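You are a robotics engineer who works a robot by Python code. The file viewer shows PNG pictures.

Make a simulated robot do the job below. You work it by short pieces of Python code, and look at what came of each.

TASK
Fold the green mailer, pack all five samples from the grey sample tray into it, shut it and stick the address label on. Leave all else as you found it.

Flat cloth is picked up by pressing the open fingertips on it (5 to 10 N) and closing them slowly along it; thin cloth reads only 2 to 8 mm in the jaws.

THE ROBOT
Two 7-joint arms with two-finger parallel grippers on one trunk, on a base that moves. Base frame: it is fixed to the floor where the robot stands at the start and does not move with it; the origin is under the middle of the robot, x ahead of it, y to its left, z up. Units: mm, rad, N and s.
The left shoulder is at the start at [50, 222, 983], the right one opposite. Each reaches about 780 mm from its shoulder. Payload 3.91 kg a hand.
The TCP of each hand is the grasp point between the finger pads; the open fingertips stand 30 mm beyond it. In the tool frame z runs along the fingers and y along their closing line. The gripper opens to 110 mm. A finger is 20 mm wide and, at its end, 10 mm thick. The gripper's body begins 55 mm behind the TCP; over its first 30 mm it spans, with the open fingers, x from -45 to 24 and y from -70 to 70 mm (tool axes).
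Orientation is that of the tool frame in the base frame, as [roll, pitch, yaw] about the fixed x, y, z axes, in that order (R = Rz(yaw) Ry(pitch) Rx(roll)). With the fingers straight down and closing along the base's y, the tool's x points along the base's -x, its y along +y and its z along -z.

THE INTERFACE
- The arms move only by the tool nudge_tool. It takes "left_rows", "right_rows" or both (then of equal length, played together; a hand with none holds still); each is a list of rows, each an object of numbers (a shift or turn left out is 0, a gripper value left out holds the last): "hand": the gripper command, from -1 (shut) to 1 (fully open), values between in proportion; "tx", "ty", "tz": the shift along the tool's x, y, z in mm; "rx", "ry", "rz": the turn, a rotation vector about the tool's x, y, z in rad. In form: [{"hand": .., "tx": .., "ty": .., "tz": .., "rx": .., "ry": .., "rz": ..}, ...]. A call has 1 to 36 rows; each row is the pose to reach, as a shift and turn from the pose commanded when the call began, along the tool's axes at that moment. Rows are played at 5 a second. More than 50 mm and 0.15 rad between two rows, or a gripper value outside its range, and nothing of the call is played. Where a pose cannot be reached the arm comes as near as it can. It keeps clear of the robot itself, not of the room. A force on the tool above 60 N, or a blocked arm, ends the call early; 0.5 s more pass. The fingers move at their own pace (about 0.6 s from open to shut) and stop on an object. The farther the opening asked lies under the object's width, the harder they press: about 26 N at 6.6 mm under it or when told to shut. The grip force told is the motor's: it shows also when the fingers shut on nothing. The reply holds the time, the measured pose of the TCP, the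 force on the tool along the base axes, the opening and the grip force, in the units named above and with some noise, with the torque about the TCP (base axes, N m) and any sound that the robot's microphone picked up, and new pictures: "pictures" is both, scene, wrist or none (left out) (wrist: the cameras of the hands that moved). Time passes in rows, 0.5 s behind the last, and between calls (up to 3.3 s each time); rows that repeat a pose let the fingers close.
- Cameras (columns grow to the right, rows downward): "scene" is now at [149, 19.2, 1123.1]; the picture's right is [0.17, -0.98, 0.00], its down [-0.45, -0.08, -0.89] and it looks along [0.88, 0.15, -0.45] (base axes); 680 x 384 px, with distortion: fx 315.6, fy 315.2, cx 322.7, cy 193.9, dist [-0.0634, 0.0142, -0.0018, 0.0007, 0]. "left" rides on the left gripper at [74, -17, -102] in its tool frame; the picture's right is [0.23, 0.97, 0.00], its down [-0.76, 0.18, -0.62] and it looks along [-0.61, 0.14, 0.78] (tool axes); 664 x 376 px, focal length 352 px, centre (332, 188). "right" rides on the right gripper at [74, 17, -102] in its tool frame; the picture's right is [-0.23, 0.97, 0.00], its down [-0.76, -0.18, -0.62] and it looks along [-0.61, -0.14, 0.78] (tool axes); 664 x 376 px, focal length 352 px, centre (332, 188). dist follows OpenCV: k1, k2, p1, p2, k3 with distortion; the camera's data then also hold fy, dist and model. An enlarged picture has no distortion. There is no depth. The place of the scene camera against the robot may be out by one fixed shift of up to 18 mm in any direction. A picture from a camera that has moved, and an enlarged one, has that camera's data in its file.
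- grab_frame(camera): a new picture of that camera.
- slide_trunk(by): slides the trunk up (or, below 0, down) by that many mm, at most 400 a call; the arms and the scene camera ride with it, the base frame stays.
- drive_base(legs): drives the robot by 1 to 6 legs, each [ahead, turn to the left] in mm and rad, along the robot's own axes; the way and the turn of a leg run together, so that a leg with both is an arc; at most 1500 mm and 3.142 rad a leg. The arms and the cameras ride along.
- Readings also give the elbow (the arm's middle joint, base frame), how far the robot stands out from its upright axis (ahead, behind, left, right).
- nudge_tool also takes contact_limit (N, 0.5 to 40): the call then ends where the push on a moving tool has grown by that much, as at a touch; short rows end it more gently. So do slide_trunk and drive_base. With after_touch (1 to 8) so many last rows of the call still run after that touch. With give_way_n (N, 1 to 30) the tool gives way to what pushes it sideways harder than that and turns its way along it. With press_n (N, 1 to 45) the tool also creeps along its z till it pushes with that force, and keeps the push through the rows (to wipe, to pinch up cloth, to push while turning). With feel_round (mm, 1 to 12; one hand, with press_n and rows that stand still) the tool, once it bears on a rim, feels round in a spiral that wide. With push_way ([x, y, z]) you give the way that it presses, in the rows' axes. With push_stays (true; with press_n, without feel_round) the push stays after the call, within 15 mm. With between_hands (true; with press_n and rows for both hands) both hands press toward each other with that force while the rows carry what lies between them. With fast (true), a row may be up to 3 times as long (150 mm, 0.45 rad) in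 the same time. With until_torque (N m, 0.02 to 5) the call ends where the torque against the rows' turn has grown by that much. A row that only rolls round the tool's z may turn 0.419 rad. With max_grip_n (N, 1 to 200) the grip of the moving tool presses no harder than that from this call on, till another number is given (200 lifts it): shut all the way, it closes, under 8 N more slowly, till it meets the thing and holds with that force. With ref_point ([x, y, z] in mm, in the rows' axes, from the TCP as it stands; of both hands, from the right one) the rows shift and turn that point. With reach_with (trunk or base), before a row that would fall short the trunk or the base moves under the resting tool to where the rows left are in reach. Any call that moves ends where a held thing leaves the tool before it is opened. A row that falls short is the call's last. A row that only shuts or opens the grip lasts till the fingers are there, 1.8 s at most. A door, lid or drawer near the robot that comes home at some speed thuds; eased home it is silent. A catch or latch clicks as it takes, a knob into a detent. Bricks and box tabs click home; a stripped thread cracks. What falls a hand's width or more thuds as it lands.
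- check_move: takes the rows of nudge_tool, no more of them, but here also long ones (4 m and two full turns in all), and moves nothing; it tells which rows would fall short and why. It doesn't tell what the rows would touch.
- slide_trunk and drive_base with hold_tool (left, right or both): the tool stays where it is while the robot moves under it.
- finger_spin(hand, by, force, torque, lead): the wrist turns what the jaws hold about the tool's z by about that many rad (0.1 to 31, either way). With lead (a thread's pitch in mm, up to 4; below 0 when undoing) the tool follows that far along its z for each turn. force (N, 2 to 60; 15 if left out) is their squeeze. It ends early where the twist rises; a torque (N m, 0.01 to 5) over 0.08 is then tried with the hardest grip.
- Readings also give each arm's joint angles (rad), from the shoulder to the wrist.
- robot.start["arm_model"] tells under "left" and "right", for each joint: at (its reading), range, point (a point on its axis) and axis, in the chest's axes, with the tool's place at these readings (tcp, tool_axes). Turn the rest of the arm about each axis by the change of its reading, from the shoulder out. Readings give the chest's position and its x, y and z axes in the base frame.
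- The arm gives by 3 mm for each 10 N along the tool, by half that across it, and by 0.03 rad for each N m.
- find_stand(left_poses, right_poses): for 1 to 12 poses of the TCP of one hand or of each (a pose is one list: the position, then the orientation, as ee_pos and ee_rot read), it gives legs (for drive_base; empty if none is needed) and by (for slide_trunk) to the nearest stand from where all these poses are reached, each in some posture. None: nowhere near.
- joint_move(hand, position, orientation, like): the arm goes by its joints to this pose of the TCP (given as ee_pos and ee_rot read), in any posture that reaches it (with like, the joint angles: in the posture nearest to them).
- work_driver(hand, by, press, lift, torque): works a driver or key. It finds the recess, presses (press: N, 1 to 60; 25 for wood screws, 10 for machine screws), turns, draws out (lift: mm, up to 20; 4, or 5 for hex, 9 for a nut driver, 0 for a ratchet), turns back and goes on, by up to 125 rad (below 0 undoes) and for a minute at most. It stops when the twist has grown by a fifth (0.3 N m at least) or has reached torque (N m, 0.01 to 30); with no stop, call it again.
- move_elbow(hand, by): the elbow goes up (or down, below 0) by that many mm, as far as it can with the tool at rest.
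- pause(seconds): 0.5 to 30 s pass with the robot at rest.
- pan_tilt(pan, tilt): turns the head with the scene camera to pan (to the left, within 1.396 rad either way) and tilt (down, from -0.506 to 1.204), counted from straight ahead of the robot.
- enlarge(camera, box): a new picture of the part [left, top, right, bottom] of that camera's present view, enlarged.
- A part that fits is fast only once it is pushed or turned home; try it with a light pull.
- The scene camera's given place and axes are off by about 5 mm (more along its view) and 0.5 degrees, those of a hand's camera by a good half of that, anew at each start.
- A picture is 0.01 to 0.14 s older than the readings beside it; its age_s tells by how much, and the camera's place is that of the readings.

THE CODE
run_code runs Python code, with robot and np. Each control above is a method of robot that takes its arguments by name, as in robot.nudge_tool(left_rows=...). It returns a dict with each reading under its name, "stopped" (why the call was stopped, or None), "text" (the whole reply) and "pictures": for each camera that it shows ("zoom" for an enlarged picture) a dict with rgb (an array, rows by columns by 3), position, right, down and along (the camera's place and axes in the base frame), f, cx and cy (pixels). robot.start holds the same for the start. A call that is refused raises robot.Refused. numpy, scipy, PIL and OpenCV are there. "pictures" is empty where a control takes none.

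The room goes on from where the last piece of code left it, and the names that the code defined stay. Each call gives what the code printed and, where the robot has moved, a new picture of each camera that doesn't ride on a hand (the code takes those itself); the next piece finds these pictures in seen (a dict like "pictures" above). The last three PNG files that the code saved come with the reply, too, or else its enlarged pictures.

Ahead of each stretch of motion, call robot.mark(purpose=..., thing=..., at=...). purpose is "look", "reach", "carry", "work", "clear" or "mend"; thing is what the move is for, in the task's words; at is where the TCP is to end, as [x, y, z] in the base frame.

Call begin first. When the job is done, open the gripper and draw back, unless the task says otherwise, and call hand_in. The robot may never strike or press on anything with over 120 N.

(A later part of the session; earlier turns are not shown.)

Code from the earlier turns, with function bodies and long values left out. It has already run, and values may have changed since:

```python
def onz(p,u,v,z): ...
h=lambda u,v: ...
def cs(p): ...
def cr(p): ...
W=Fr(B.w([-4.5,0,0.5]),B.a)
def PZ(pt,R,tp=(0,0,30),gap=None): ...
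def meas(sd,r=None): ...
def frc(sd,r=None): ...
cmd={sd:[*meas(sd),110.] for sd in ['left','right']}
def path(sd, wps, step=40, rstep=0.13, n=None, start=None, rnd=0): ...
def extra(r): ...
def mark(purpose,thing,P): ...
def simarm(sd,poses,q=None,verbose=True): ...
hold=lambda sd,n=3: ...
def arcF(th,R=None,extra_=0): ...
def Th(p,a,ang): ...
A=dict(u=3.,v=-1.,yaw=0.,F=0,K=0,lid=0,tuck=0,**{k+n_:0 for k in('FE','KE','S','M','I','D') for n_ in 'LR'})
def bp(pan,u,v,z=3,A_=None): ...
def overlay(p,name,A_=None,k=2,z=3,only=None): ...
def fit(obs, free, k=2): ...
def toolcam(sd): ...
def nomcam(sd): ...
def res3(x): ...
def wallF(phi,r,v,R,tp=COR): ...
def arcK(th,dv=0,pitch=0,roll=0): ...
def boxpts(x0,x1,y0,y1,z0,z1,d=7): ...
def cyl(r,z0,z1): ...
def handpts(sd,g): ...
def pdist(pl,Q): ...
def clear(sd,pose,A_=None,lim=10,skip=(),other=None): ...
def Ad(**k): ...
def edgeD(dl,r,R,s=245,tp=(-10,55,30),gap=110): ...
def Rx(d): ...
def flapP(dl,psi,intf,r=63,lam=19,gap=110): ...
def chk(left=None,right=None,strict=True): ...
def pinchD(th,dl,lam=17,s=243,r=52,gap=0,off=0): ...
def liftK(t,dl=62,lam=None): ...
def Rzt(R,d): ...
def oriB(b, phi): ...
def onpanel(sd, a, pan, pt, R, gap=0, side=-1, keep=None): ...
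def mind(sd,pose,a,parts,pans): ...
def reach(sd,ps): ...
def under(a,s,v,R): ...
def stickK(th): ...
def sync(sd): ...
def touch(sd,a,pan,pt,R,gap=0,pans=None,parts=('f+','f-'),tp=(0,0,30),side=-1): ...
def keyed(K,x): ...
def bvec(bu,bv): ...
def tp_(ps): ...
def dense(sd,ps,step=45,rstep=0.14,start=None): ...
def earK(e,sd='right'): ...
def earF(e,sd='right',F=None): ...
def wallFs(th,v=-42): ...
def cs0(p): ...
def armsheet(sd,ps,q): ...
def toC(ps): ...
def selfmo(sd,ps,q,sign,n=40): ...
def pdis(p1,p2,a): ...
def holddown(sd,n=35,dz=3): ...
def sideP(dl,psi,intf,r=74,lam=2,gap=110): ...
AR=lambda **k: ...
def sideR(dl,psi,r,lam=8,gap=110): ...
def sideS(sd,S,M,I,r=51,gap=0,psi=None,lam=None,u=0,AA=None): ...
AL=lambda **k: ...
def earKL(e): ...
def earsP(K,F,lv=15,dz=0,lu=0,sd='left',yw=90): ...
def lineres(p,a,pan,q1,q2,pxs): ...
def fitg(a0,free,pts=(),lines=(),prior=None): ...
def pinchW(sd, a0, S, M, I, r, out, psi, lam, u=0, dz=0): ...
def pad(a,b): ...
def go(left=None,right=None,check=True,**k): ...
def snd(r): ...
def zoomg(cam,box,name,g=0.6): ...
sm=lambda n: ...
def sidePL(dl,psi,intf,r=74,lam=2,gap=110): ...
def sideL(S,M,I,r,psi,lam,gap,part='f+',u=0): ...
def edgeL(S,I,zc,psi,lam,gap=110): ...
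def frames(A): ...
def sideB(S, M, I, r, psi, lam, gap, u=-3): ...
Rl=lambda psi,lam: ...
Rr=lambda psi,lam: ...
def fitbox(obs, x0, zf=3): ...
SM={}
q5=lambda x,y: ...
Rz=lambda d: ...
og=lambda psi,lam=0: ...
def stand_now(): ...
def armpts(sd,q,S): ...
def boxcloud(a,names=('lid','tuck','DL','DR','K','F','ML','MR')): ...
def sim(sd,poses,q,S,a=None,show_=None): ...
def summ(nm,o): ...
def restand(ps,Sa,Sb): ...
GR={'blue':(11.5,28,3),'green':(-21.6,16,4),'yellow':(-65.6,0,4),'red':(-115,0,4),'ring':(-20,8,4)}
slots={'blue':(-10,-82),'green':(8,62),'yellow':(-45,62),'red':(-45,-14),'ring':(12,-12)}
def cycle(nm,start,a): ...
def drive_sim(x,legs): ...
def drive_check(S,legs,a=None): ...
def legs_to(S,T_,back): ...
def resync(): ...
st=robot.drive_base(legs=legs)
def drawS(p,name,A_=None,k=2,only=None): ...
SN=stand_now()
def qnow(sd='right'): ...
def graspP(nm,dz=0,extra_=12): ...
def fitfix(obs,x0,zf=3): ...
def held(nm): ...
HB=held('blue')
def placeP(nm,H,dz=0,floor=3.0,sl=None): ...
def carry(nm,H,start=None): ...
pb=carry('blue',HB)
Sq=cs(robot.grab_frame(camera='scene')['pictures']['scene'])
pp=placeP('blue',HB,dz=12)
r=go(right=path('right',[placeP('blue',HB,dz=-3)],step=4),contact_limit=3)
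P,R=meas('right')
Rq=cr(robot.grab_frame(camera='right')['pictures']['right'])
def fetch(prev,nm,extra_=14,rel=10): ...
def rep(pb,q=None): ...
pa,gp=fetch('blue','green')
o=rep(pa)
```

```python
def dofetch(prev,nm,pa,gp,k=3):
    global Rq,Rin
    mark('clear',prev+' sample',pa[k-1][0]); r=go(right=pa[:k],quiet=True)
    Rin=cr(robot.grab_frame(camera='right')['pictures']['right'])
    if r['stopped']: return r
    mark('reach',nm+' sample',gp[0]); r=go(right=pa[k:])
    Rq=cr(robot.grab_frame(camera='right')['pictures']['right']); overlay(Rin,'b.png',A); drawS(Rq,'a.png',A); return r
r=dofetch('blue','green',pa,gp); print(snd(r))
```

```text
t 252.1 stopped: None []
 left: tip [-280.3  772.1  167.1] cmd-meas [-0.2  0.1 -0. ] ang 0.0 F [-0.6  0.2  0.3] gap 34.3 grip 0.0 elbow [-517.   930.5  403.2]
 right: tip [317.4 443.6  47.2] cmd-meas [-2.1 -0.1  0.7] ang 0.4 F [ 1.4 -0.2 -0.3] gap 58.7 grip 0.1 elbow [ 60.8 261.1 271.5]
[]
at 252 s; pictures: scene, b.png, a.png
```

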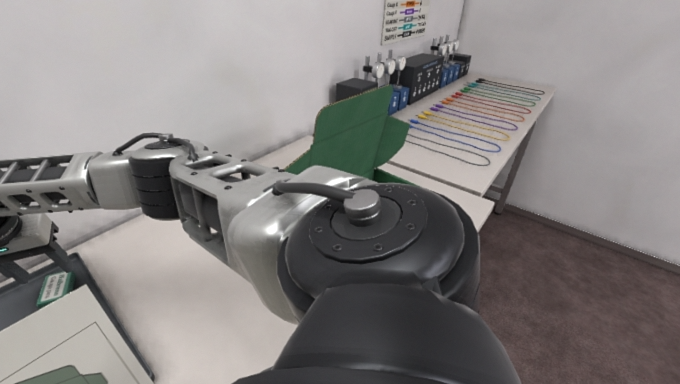

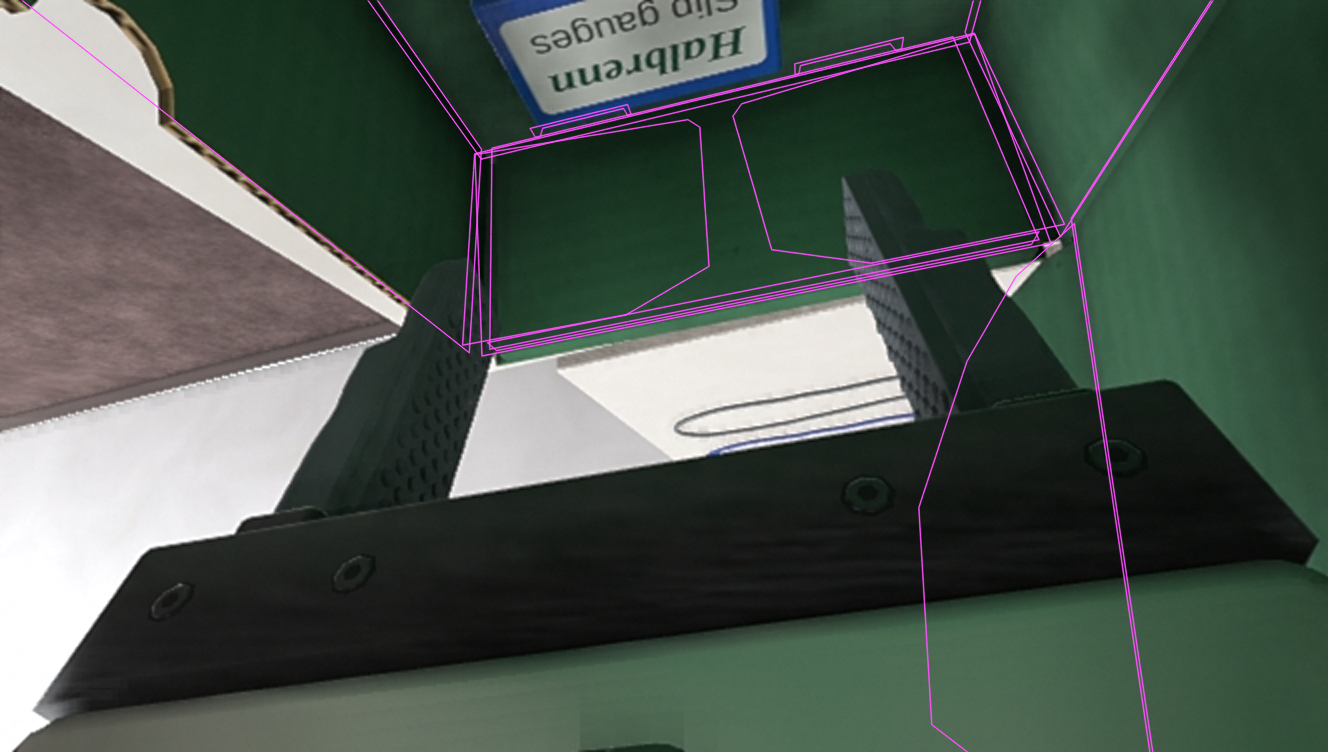

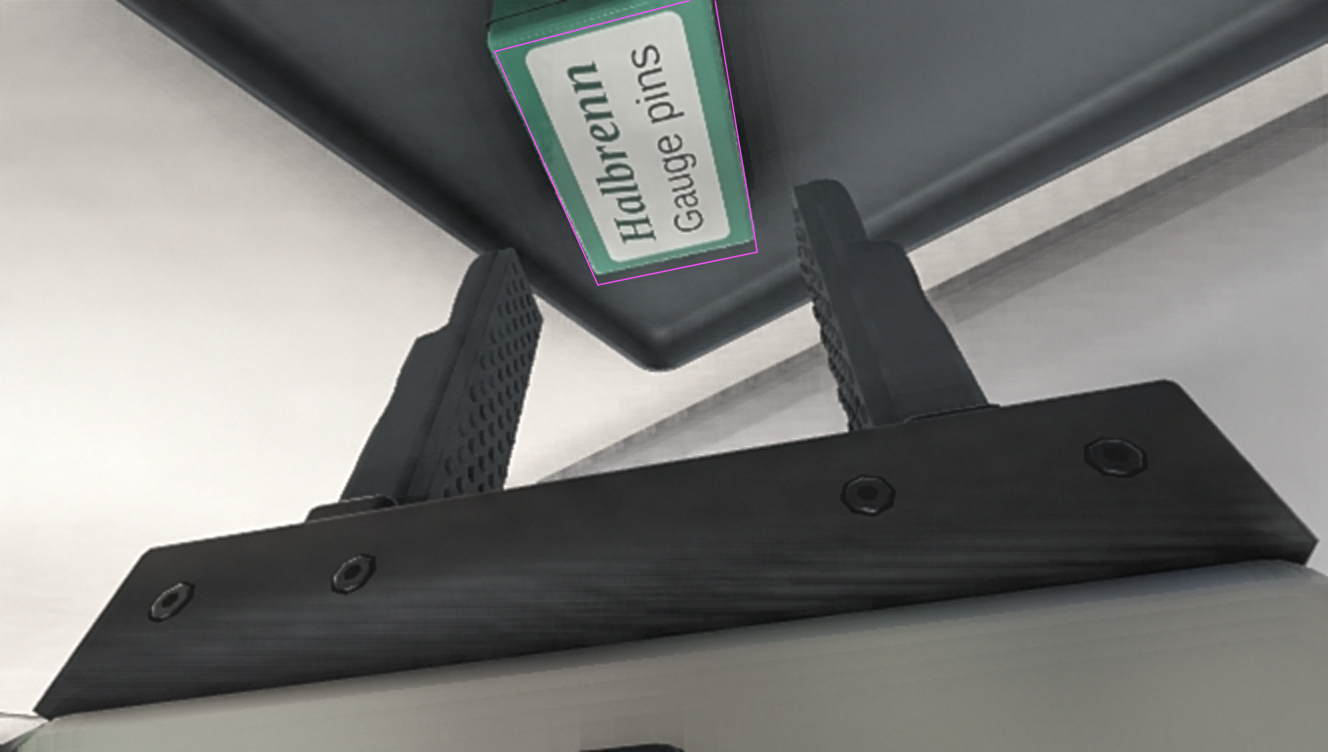

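```python
SM['green']=fitfix([(Rq,(-1,-1,1),(489,46)),(Rq,(1,-1,1),(596,277)),(Rq,(1,1,1),(754,242))],SM['green'])
for px,z in [((300,95),3),((470,210),3),((290,120),13)]: print(W.l(onz(Rq,*h(*px),W.w([0,0,z])[2])).round(1))
gp=graspP('green',extra_=13); hp=handpts('right',gp[2]); P=hp['f-']@gp[1].T+gp[0]; print(P[P[:,2]<15].min(0).round(1))
def pick(nm,gp):
    global Rq
    mark('reach',nm+' sample',gp[0])
    r=go(right=path('right',[(gp[0]+[0,0,14],gp[1],gp[2])],step=20)+[(gp[0]+[0,0,4],gp[1],gp[2]),gp,(gp[0],gp[1],gp[2]-26)])
    Rq=cr(robot.grab_frame(camera='right')['pictures']['right']); drawS(Rq,'a.png',A); return r
```

```text
[312.  444.8 -22.2] rms 1.2
[258.5 386.2   3. ]
[306.  390.8   3. ]
[258.6 386.4  13. ]
[287.5 404.6   4.8]
at 252 s; pictures: none, as the robot has not moved
```

```python
r=pick('green',gp)
HG=held('green'); print(HG['c'])
pb=carry('green',HG); o=rep(pb); rep(path('right',[placeP('green',HG,dz=50),placeP('green',HG)],start=pb[-1],step=20),o[-1]['q'])
```

```text
t 253.7 stopped: None []
 left: tip [-280.5  772.3  166.9] cmd-meas [ 0.1 -0.1  0.2] ang 0.0 F [-0.8  0.7 -0.2] gap 34.3 grip 0.1 elbow [-520.1  930.   401.3]
 right: tip [315.  445.2   7.3] cmd-meas [-1.6 -0.9  0.3] ang 0.2 F [0.6 1.9 2.9] gap 44.2 grip 25.7 elbow [ 58.  265.4 255.1]
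[ 3.7 -1.4 33.4]
17         err   0.0 sheet   69 box   12 hbox    8 lim 0.17 zmin  203 elbow [-261.  -15.  409.] q [1.16, 2.37, -1.58, 2.09, -1.74, 1.27, -1.18]
74/117/349 94/95/325 114/74/296 131/57/265 142/45/231 121/29/198 98/28/167 80/42/140 69/69/121 74/90/100 91/103/77 115/108/55 143/103/35 172/88/13 174/66/16 174/38/13 174/12/8
5          err   0.0 sheet  174 box   -9 hbox    1 lim 0.25 zmin  169 elbow [-209.  -22.  383.] q [1.19, 2.17, -1.82, 1.95, -1.87, 1.08, -1.07]
174/0/2 174/-9/1 174/-7/1 174/-4/1 174/-2/2
at 254 s; pictures: scene, a.png
```

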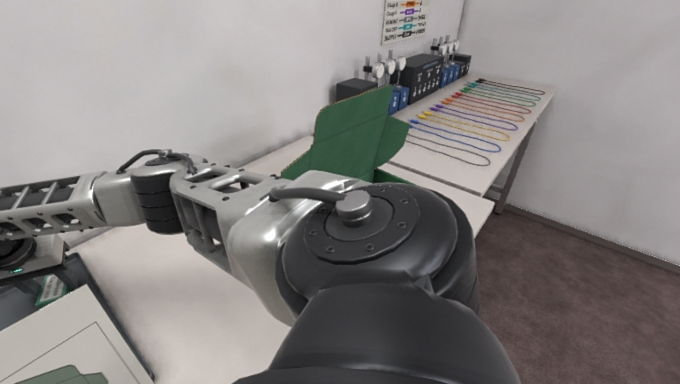

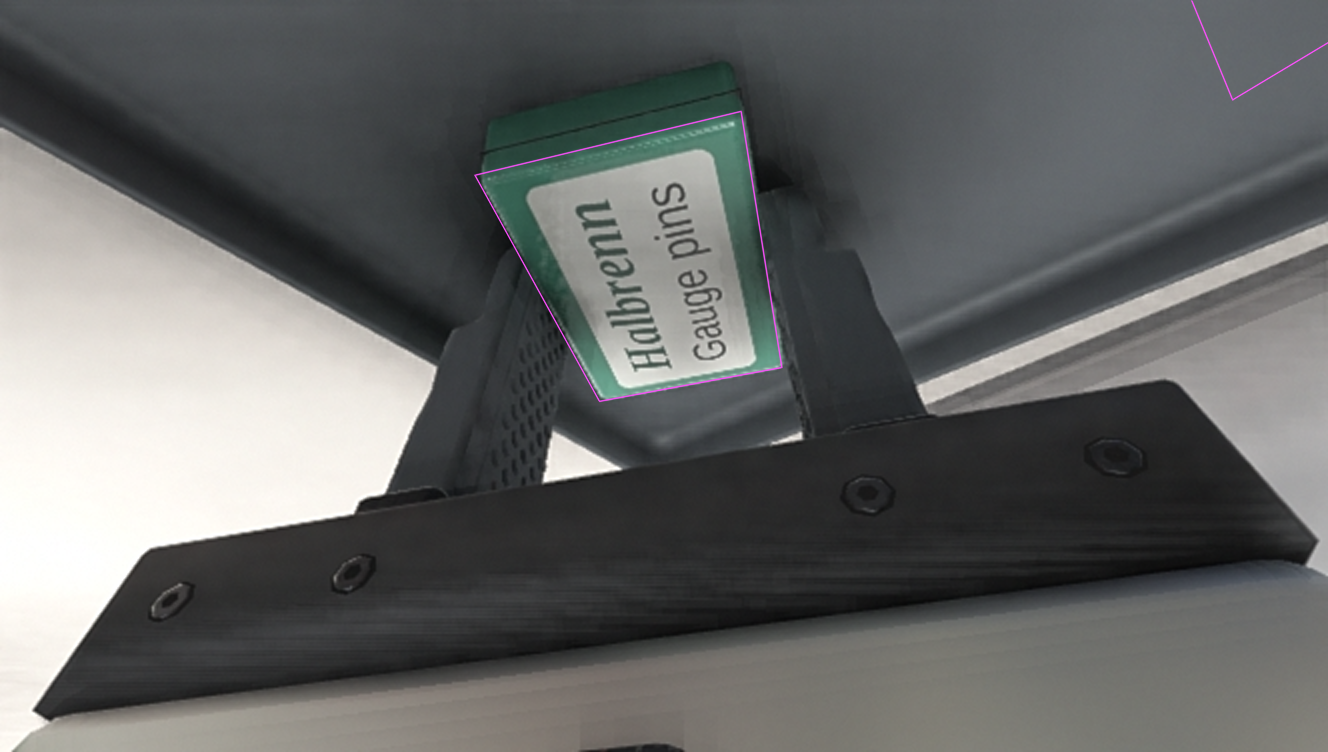

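```python
PY=dict(blue=-90,green=0,ring=0,yellow=-90,red=-90)
slots.update(green=(26,66),ring=(26,-10))
def placeP(nm,H,dz=0,floor=3.0,sl=None):
    psi,lam,k=GR[nm]; R=og(A['yaw']+PY[nm],lam); pl=bp('base',*(sl or slots[nm]),0,A); pl[2]=floor+dz
    return (pl-R@H['c'],R,None)
def yawof(R):
    ps=np.degrees(np.arctan2(*(R@[0,1,0])[[1,0]]))-90; return (ps+180)%360-180
def carry(nm,H,start=None):
    x=SM[nm]; psi,lam,k=GR[nm]; P0,R0_,g0=start or cmd['right']; t0=P0+R0_@[0,0,30]
    pp=placeP(nm,H); t1=pp[0]+pp[1]@[0,0,30]; Rp_=pp[1]; ps=yawof(R0_)
    w=[PZ([t0[0],t0[1],42],R0_),PZ([t0[0]-25,t0[1]-50,85],R0_),PZ([70,225,112],og((ps+PY[nm])/2,lam))]
    w+=[PZ([min(t1[0],5),max(t1[1],-30)+75,110],Rp_)]
    if t1[1]<-60: w+=[PZ([min(t1[0],10),t1[1]+30,104],Rp_)]
    w+=[PZ([min(t1[0],22),t1[1]+3,88],Rp_)]
    return path('right',w,start=(P0,R0_,g0),rnd=0.7)
for y_ in (0,-15):
    PY['green']=y_
    pb=carry('green',HG); o=rep(pb); rep(path('right',[placeP('green',HG,dz=50),placeP('green',HG)],start=pb[-1],step=20),o[-1]['q'])
PY['green']=0
```

```text
17         err  12.1 sheet   65 box   27 hbox   22 lim 0.02 zmin  203 elbow [-322.  -12.  342.] q [1.51, 2.54, -1.69, 2.04, -1.66, 1.14, -2.98]
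74/117/349 94/95/325 115/73/295 134/55/262 129/39/229 101/27/197 80/34/167 65/57/137 73/88/108 98/111/84 131/124/60 163/118/45 174/97/37 174/82/40 174/67/30 174/56/22 174/44/31
5          err  10.5 sheet  174 box   29 hbox    9 lim 0.02 zmin  169 elbow [-253.  -20.  390.] q [1.22, 2.32, -1.91, 1.9, -1.57, 0.65, -2.98]
174/35/28 174/29/22 174/31/24 174/35/25 174/38/9
17         err   0.0 sheet   62 box   27 hbox   22 lim 0.02 zmin  203 elbow [-306.   -8.  401.] q [1.25, 2.51, -1.66, 2.07, -1.59, 0.95, -2.69]
74/117/349 94/95/325 115/73/295 133/56/263 131/40/231 102/27/199 81/32/168 64/53/137 62/84/110 82/108/88 116/124/67 153/122/55 174/105/40 174/88/41 174/75/30 174/56/22 174/44/28
5          err   0.0 sheet  174 box   27 hbox    8 lim 0.10 zmin  169 elbow [-261.  -22.  372.] q [1.31, 2.33, -1.92, 1.94, -1.77, 0.76, -2.59]
174/34/22 174/27/16 174/29/18 174/32/21 174/35/8
at 254 s; pictures: none, as the robot has not moved
```

```python
PY['green']=-8; slots['green']=(27,65)
pb=carry('green',HG); o=rep(pb); o3=rep(path('right',[placeP('green',HG,dz=50),placeP('green',HG)],start=pb[-1],step=20),o[-1]['q'])
if max(x['err'] for x in o+o3)<1.5:
    mark('carry','green sample',placeP('green',HG)[0])
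    r=go(right=pb)
    Rq=cr(robot.grab_frame(camera='right')['pictures']['right']); overlay(Rq,'a.png',A)
    print(qnow().round(2))
```

```text
17         err   2.4 sheet   64 box   27 hbox   22 lim 0.02 zmin  203 elbow [-294.   -1.  433.] q [1.1, 2.51, -1.66, 2.05, -1.46, 0.8, -2.88]
74/117/349 94/95/325 115/73/295 134/56/262 129/40/230 102/27/198 80/33/167 64/55/137 67/86/109 90/110/86 125/124/63 160/120/51 174/101/38 174/85/41 174/71/30 174/56/22 174/45/31
5          err   0.0 sheet  174 box   28 hbox    9 lim 0.11 zmin  169 elbow [-242.  -18.  402.] q [1.14, 2.3, -1.88, 1.92, -1.62, 0.61, -2.76]
174/35/24 174/28/18 174/30/20 174/33/23 174/36/9
at 254 s; pictures: none, as the robot has not moved
```

```python
PY['green']=-12; slots['green']=(28,64)
pb=carry('green',HG); o=rep(pb); o3=rep(path('right',[placeP('green',HG,dz=50),placeP('green',HG)],start=pb[-1],step=20),o[-1]['q'])
if max(x['err'] for x in o+o3)<2:
    mark('carry','green sample',placeP('green',HG)[0])
    r=go(right=pb)
    Rq=cr(robot.grab_frame(camera='right')['pictures']['right']); overlay(Rq,'a.png',A)
    print(qnow().round(2))
```

```text
17         err   0.8 sheet   63 box   27 hbox   22 lim 0.02 zmin  203 elbow [-305.   -7.  406.] q [1.22, 2.51, -1.66, 2.05, -1.56, 0.92, -2.78]
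74/117/349 94/95/325 115/73/295 134/56/262 130/40/230 102/27/198 81/33/167 63/54/136 64/85/109 86/110/86 121/124/65 158/121/54 174/102/39 174/86/41 174/73/31 174/56/22 174/44/29
5          err   0.0 sheet  174 box   26 hbox    8 lim 0.10 zmin  169 elbow [-258.  -22.  377.] q [1.29, 2.33, -1.91, 1.92, -1.72, 0.73, -2.67]
174/34/22 174/26/15 174/28/17 174/31/20 174/34/8
t 257.6 stopped: None []
 left: tip [-280.3  772.2  167. ] cmd-meas [-0.1 -0.1  0.1] ang 0.0 F [-0.1  0.  -0.1] gap 34.3 grip 0.1 elbow [-520.1  930.   401.3]
 right: tip [ 22.6 -15.5  86.5] cmd-meas [-0.7 -2.5  1.4] ang 0.4 F [ 0.8  0.2 -0.7] gap 44.2 grip 25.8 elbow [-309.2  -10.3  397.4]
[ 1.3  2.5 -1.7  2.  -1.6  0.9 -2.8]
at 258 s; pictures: scene, a.png
```

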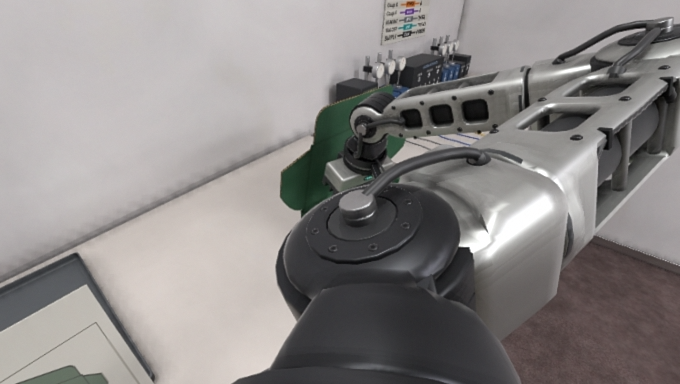

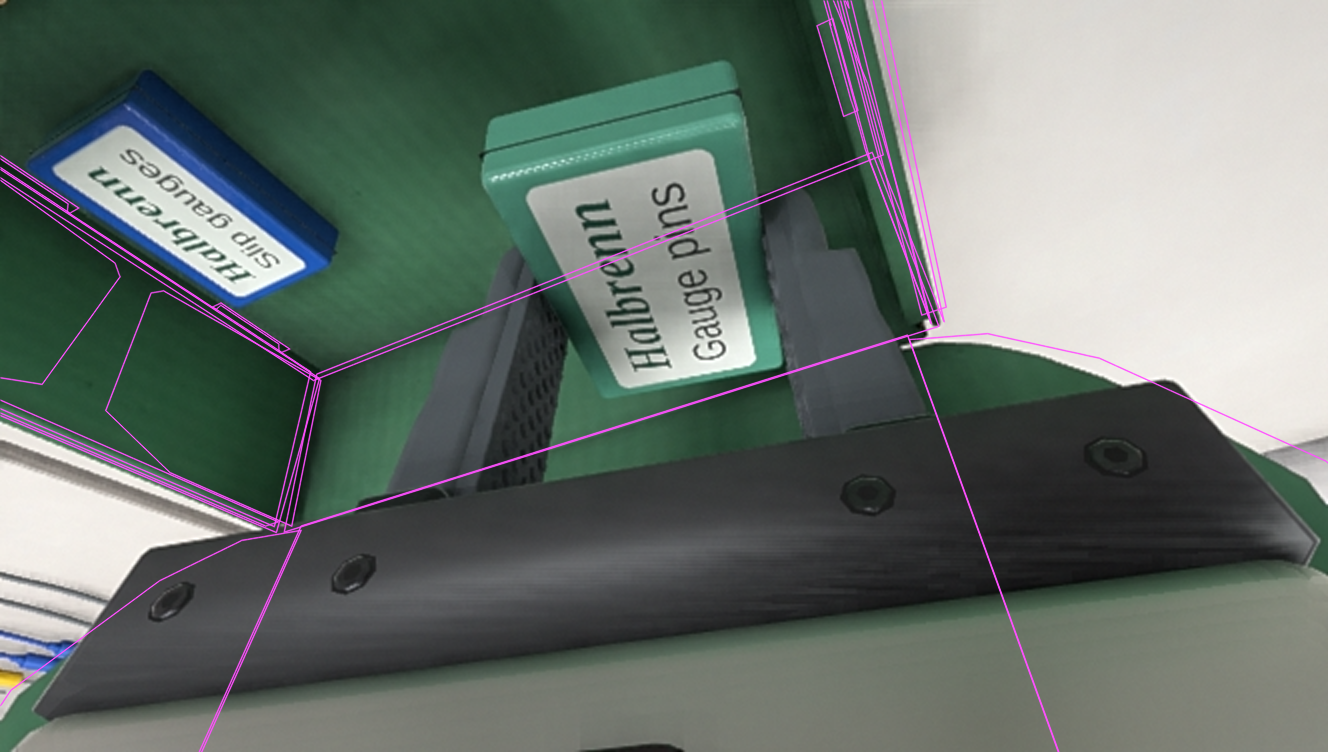

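```python
def lower(nm,H):
    r=go(right=path('right',[placeP(nm,H,dz=50),placeP(nm,H,dz=7)],step=28),quiet=True); print(r['stopped'],frc('right'))
    if r['stopped']: return r
    r=go(right=path('right',[placeP(nm,H,dz=-2)],step=4.6),contact_limit=3,quiet=True)
    P,R=meas('right'); print('sample bottom',P+R@H['c'],frc('right')); return r
r=lower('green',HG)
def fetch(prev,nm,extra_=14,rel=8):
    P0,R0_,g0=cmd['right']; t0=P0+R0_@[0,0,30]; go_=st['right_finger_gap']+rel
    gp=graspP(nm,extra_=extra_); t1=gp[0]+gp[1]@[0,0,30]; R=gp[1]; g=gp[2]
    psi,lam,k=GR[nm]; ps=yawof(R); l0=GR[prev][1]
    w=[PZ([t0[0],t0[1],45],R0_,gap=go_),PZ([min(t0[0],22),t0[1]+3,88],R0_,gap=go_)]
    if t0[1]<-60: w+=[PZ([min(t0[0],10),t0[1]+30,102],R0_,gap=go_)]
    w+=[PZ([min(t0[0],5),max(t0[1],-30)+75,108],R0_,gap=g)]
    w+=[PZ([70,225,108],og((ps+PY[prev])/2,(l0+lam)/2),gap=g),PZ([t1[0]-5,t1[1]-25,78],R,gap=g),PZ([t1[0],t1[1],48],R,gap=g)]
    return [(P0,R0_,go_)]+path('right',w,start=(P0,R0_,go_),rnd=0.7),gp
pa,gp=fetch('green','ring'); o=rep(pa); rep([gp],o[-1]['q']); print(chk(right=pa,strict=False))
```

```text
None [-0.5 -0.5 -0.3]
t 260.0 stopped: stopped in row 2 (right hand): the force on the tool changed by as much as was asked; the commanded pose now lies on the row's line, as far along as the tool got ["stopped in row 2 (right hand): the force on the tool changed by as much as was asked; the commanded pose now lies on the row's line, as far along as the tool got"]
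 left: tip [-280.3  772.2  166.9] cmd-meas [-0.1 -0.1  0.2] ang 0.0 F [0.1 0.2 0.7] gap 34.3 grip 0.0 elbow [-522.7  931.6  398. ]
 right: tip [ 42.6 -21.1   7.2] cmd-meas [-0.4 -0.2  0.2] ang 0.0 F [ 0.9  0.5 -0.4] gap 44.2 grip 25.9 elbow [-260.4  -23.6  369. ]
sample bottom [ 39.8 -21.9   2.9] [ 0.9  0.5 -0.4]
18         err   0.6 sheet   47 box   26 hbox    8 lim 0.02 zmin  169 elbow [ 59. 249. 257.] q [1.23, 0.7, -1.22, 1.3, -1.99, 1.61, -1.67]
174/34/8 174/31/16 174/40/17 174/54/20 174/71/33 174/82/33 174/98/35 158/115/49 120/116/62 83/101/90 54/75/123 47/40/158 58/26/194 79/37/231 103/48/269 111/67/307 90/94/342 70/116/369
1          err   0.0 sheet   67 box  115 hbox  369 lim 0.49 zmin  174 elbow [ 54. 252. 241.] q [1.17, 0.68, -1.24, 1.25, -2.03, 1.52, -1.67]
67/115/369
True
at 260 s; pictures: scene
```

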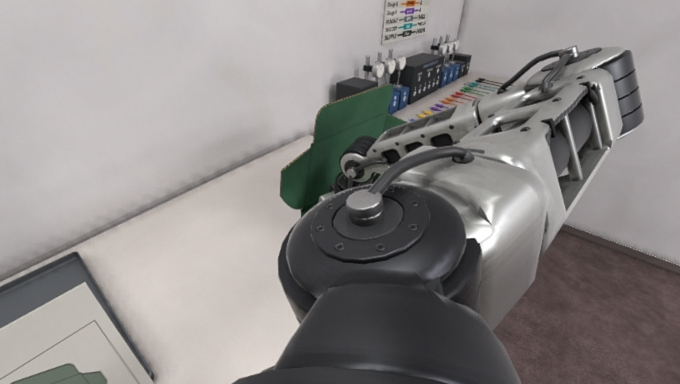

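```python
r=dofetch('green','round',pa,gp); print(snd(r))
```

```text
t 265.2 stopped: None []
 left: tip [-280.2  772.2  167. ] cmd-meas [-0.2 -0.   0.1] ang 0.0 F [ 0.5 -0.2  0. ] gap 34.3 grip 0.0 elbow [-522.1  929.   400.4]
 right: tip [229.3 491.5  48.8] cmd-meas [-1.7 -0.2 -0.8] ang 0.1 F [ 0.2 -0.2 -0.1] gap 59.7 grip 0.0 elbow [ 59.2 250.5 256.5]
[]
at 265 s; pictures: scene, b.png, a.png
```

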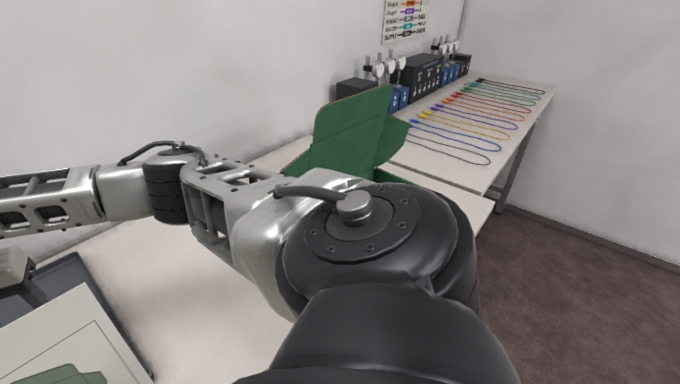

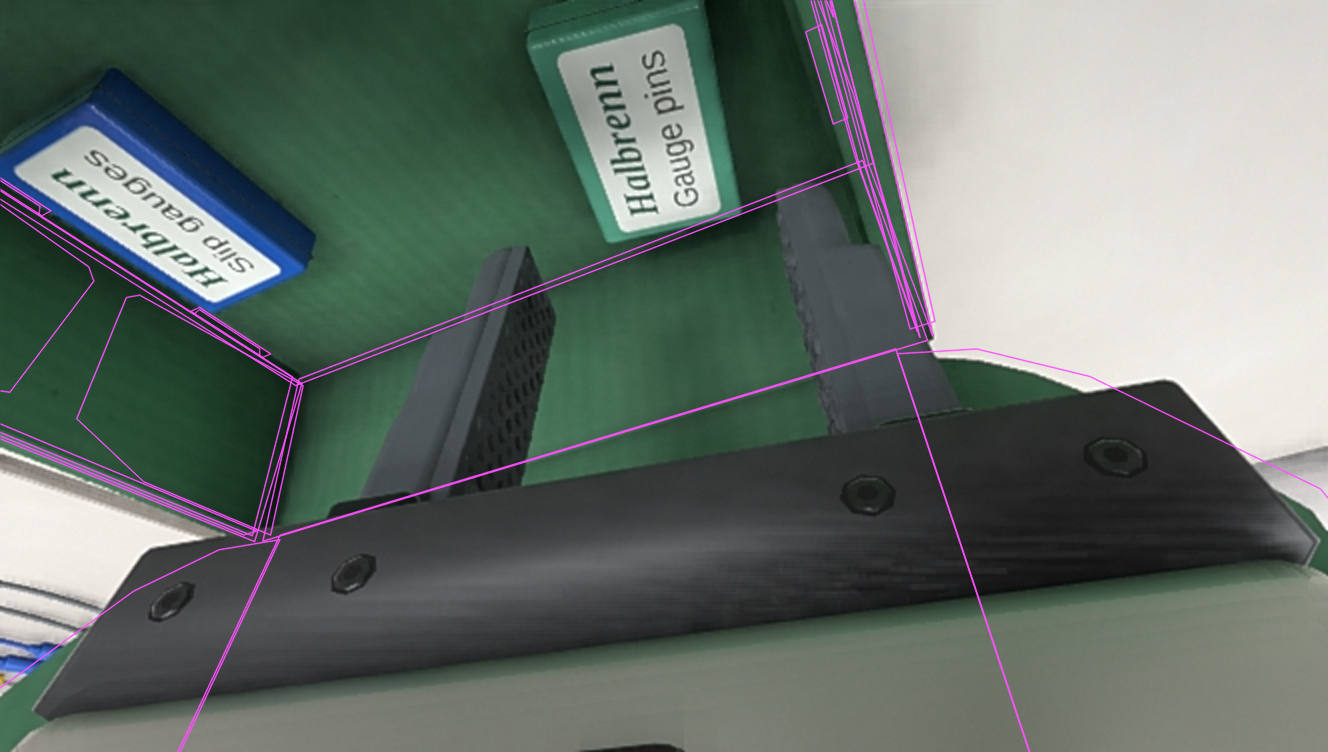

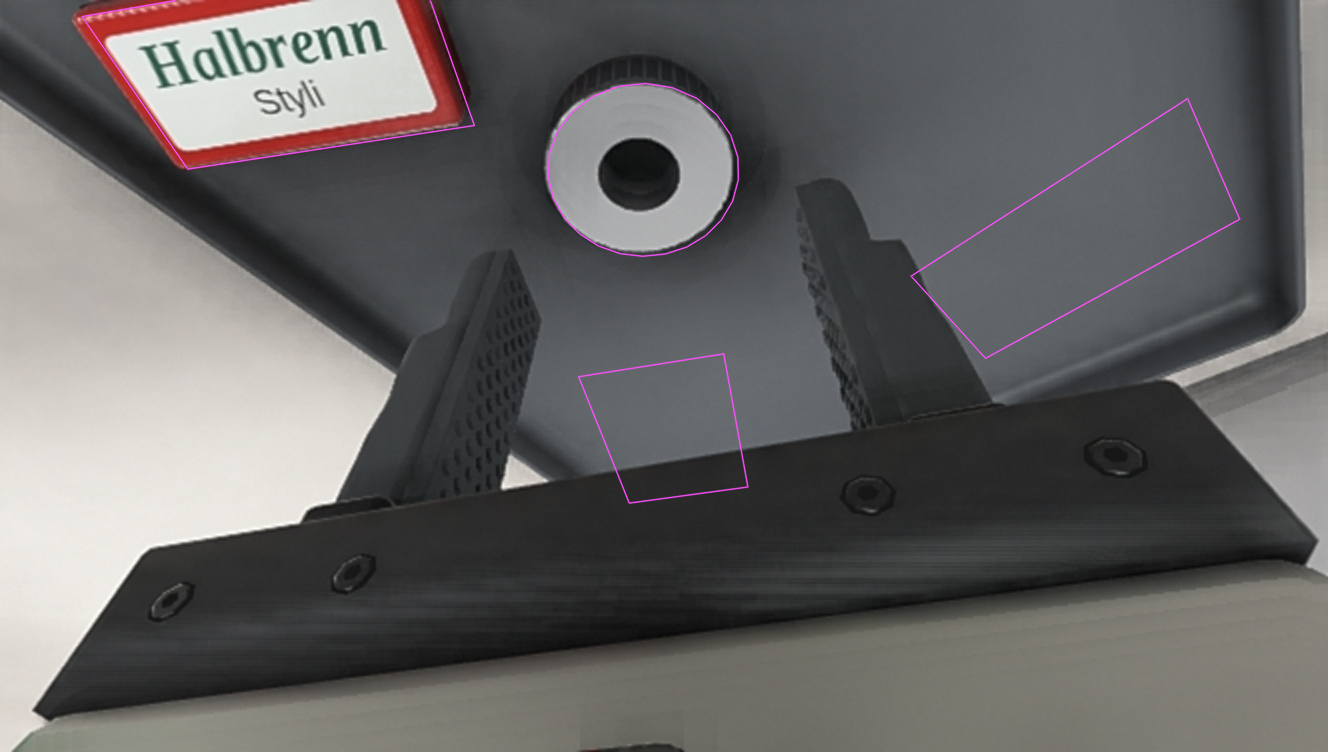

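```python
SM['red']=fitfix([(Rq,(-1,1,1),(73,15)),(Rq,(-1,-1,1),(183,172)),(Rq,(1,-1,1),(465,125))],SM['red'])
SM['ring'][:2]+=[-0.3,-0.5]
del SM['blue'],SM['green']
gp=graspP('ring',extra_=13); r=pick('ring gauge',gp)
HR=held('ring'); print(HR['c'])
PY['ring']=-22; slots['ring']=(22,-12)
pb=carry('ring',HR); o=rep(pb); o3=rep(path('right',[placeP('ring',HR,dz=50),placeP('ring',HR)],start=pb[-1],step=20),o[-1]['q'])
```

```text
[163.8 440.7  65.4] rms 0.91
t 266.8 stopped: None []
 left: tip [-280.4  772.2  167. ] cmd-meas [-0.  -0.1  0.1] ang 0.0 F [-0.4  0.2  0.1] gap 34.3 grip 0.1 elbow [-522.1  929.   400.4]
 right: tip [229.8 491.2   6. ] cmd-meas [-2.5 -0.5  0.2] ang 0.1 F [0.6 0.2 2.6] gap 43.6 grip 25.8 elbow [ 50.4 255.4 241.7]
[ 3.2 -1.3 32.6]
18         err   0.0 sheet   50 box   14 hbox   11 lim 0.08 zmin  194 elbow [-273.  -17.  393.] q [1.25, 2.39, -1.65, 1.69, -1.4, 1.11, -2.9]
76/108/360 94/88/336 111/66/304 102/49/268 79/37/230 59/26/194 50/38/158 52/71/123 77/96/91 111/108/62 147/105/47 174/88/26 174/65/24 174/50/26 174/39/25 174/35/23 174/29/19 174/14/11
5          err   0.0 sheet  174 box   -0 hbox    4 lim 0.11 zmin  174 elbow [-239.  -25.  362.] q [1.35, 2.25, -1.91, 1.58, -1.45, 0.92, -2.88]
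174/5/8 174/0/4 174/2/7 174/5/9 174/8/11
at 267 s; pictures: scene, a.png
```

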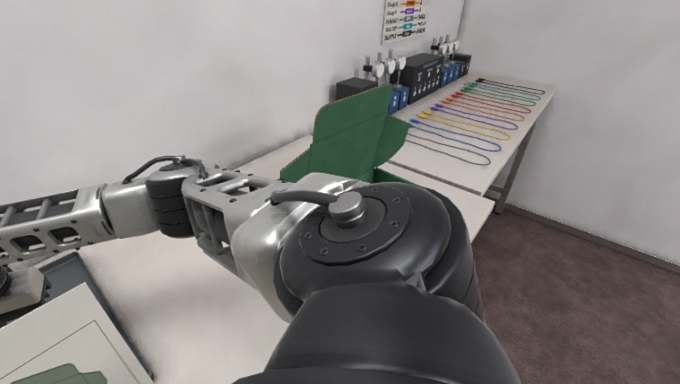

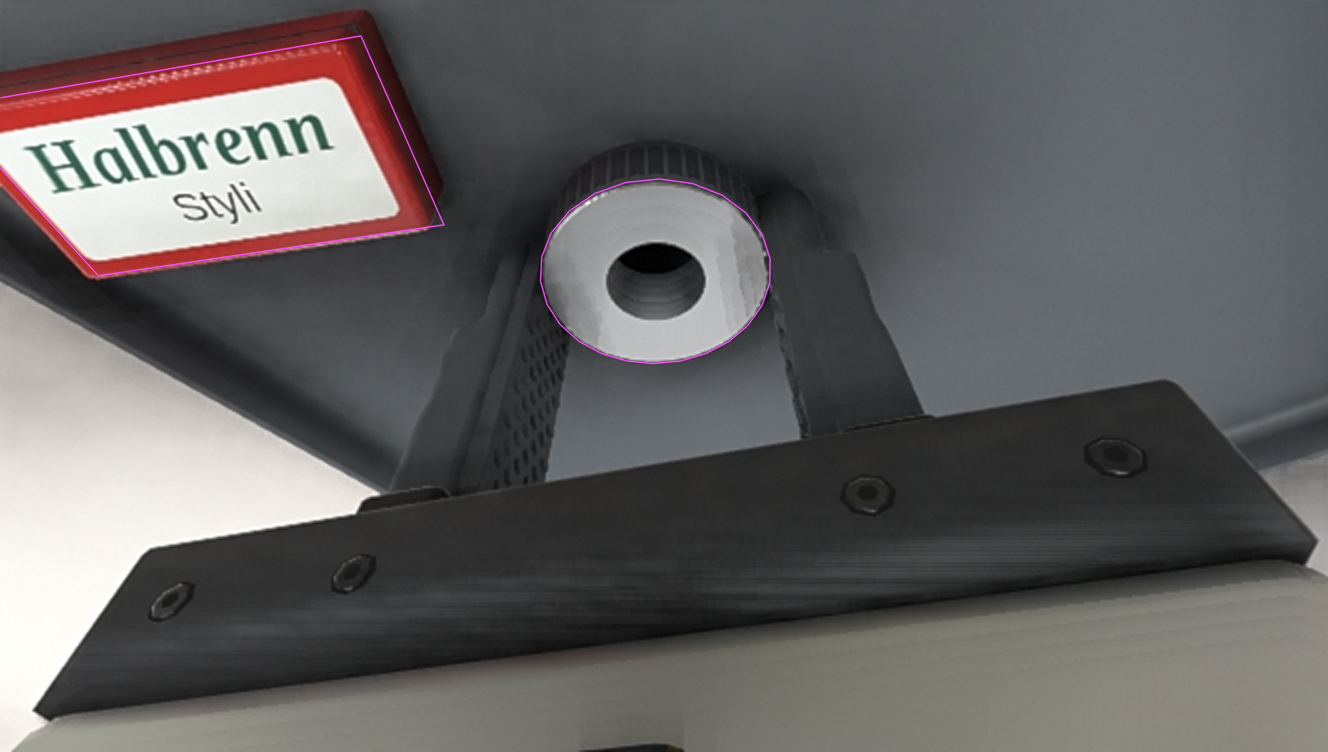

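```python
PY['ring']=-27; slots['ring']=(15,-10)
pb=carry('ring',HR); o=rep(pb); o3=rep(path('right',[placeP('ring',HR,dz=50),placeP('ring',HR)],start=pb[-1],step=20),o[-1]['q'])
if max(x['err'] for x in o+o3)<2:
    mark('carry','ring gauge sample',placeP('ring',HR)[0])
    r=go(right=pb)
    Rq=cr(robot.grab_frame(camera='right')['pictures']['right']); overlay(Rq,'a.png',A)
```

```text
18         err   0.0 sheet   51 box   13 hbox   10 lim 0.08 zmin  194 elbow [-273.  -17.  395.] q [1.24, 2.39, -1.65, 1.7, -1.41, 1.11, -2.79]
76/108/360 94/88/336 111/66/304 102/49/268 80/38/231 59/26/194 51/37/158 51/69/124 73/95/92 105/108/65 140/106/48 174/90/28 174/67/23 174/51/25 174/39/24 174/34/22 174/28/18 174/13/10
5          err   0.0 sheet  174 box    5 hbox    9 lim 0.20 zmin  174 elbow [-244.  -25.  365.] q [1.34, 2.27, -1.91, 1.61, -1.48, 0.92, -2.77]
174/7/10 174/5/9 174/8/12 174/11/14 174/14/16
t 271.5 stopped: None []
 left: tip [-280.2  772.   167.1] cmd-meas [-0.3  0.1 -0. ] ang 0.0 F [-0.2 -0.3  0.1] gap 34.3 grip 0.1 elbow [-522.1  929.   400.4]
 right: tip [ 23.2 -91.8  86.5] cmd-meas [-1.2 -1.   1.5] ang 0.2 F [-0.4  0.1 -2.3] gap 43.6 grip 26.6 elbow [-272.8  -18.3  389.7]
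at 272 s; pictures: scene, a.png
```

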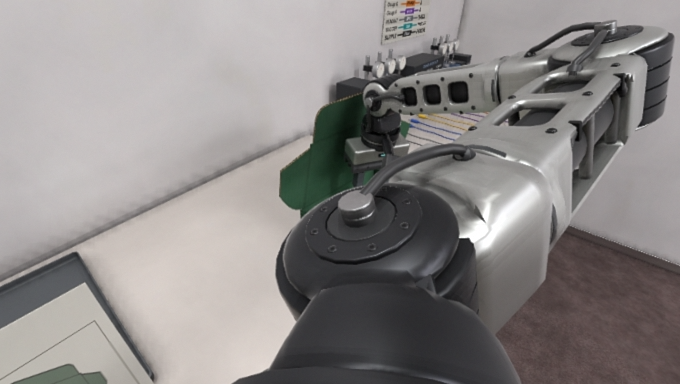

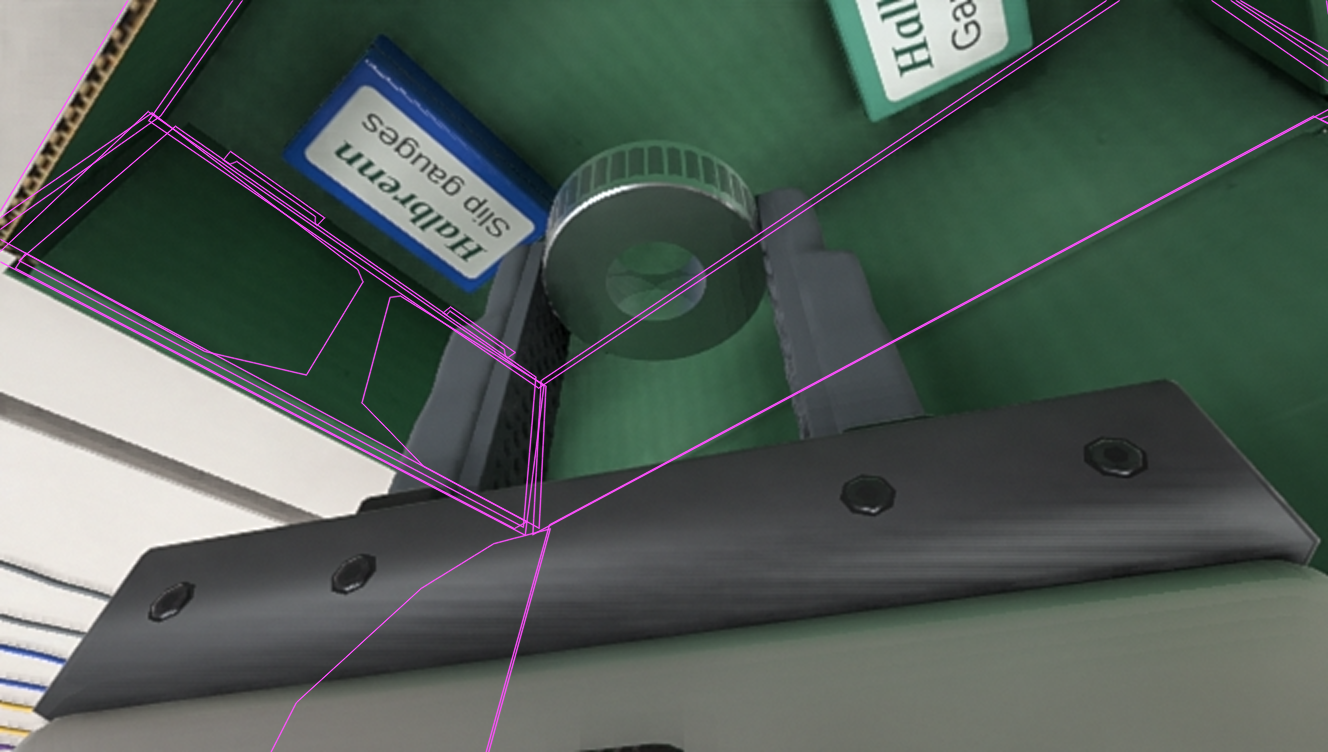

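```python
r=lower('ring',HR)
pa,gp=fetch('ring','yellow'); o=rep(pa); rep([gp],o[-1]['q']); print(chk(right=pa,strict=False))
```

```text
None [ 0.1  0.1 -1.2]
t 273.8 stopped: stopped in row 2 (right hand): the force on the tool changed by as much as was asked; the commanded pose now lies on the row's line, as far along as the tool got ["stopped in row 2 (right hand): the force on the tool changed by as much as was asked; the commanded pose now lies on the row's line, as far along as the tool got"]
 left: tip [-280.3  772.1  167. ] cmd-meas [-0.2  0.1  0.1] ang 0.0 F [-0.5 -0.4  0.6] gap 34.3 grip 0.1 elbow [-521.4  927.2  400.8]
 right: tip [ 29.8 -95.3   5.2] cmd-meas [0.2 0.2 1. ] ang 0.0 F [-0.5 -0.6 -2.2] gap 43.6 grip 25.8 elbow [-245.1  -25.1  359. ]
sample bottom [ 26.7 -95.1   2.2] [-0.5 -0.6 -2.2]
21         err   0.0 sheet   43 box    7 hbox   10 lim 0.09 zmin  174 elbow [ 54. 286. 238.] q [1.18, 0.56, -1.16, 1.41, -1.93, 1.7, -0.66]
174/12/14 174/7/10 174/11/11 174/26/18 174/32/22 174/37/24 174/49/25 174/62/19 167/84/25 128/98/40 94/100/70 72/90/104 52/68/138 53/36/175 67/25/213 76/39/251 79/43/290 77/62/329 74/91/367 63/122/402 43/147/429
1          err   0.0 sheet   43 box  145 hbox  429 lim 0.39 zmin  159 elbow [ 48. 286. 221.] q [1.11, 0.55, -1.19, 1.37, -1.98, 1.61, -0.68]
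43/145/429
True
at 274 s; pictures: scene
```

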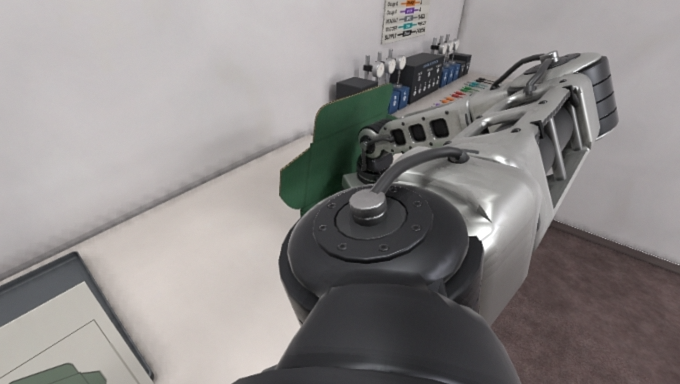

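```python
del SM['ring']
r=dofetch('ring gauge','yellow',pa,gp); print(snd(r))
```

```text
t 279.2 stopped: None []
 left: tip [-280.2  772.1  167.1] cmd-meas [-0.2  0.1 -0. ] ang 0.1 F [-0.7 -0.1  0.1] gap 34.3 grip 0.0 elbow [-521.4  928.7  399.5]
 right: tip [136.9 560.1  50.1] cmd-meas [ 1.5  0.3 -2.1] ang 0.0 F [-0.4 -0.5  1. ] gap 48.5 grip 0.0 elbow [ 53.5 286.4 236.7]
[]
at 279 s; pictures: scene, b.png, a.png
```

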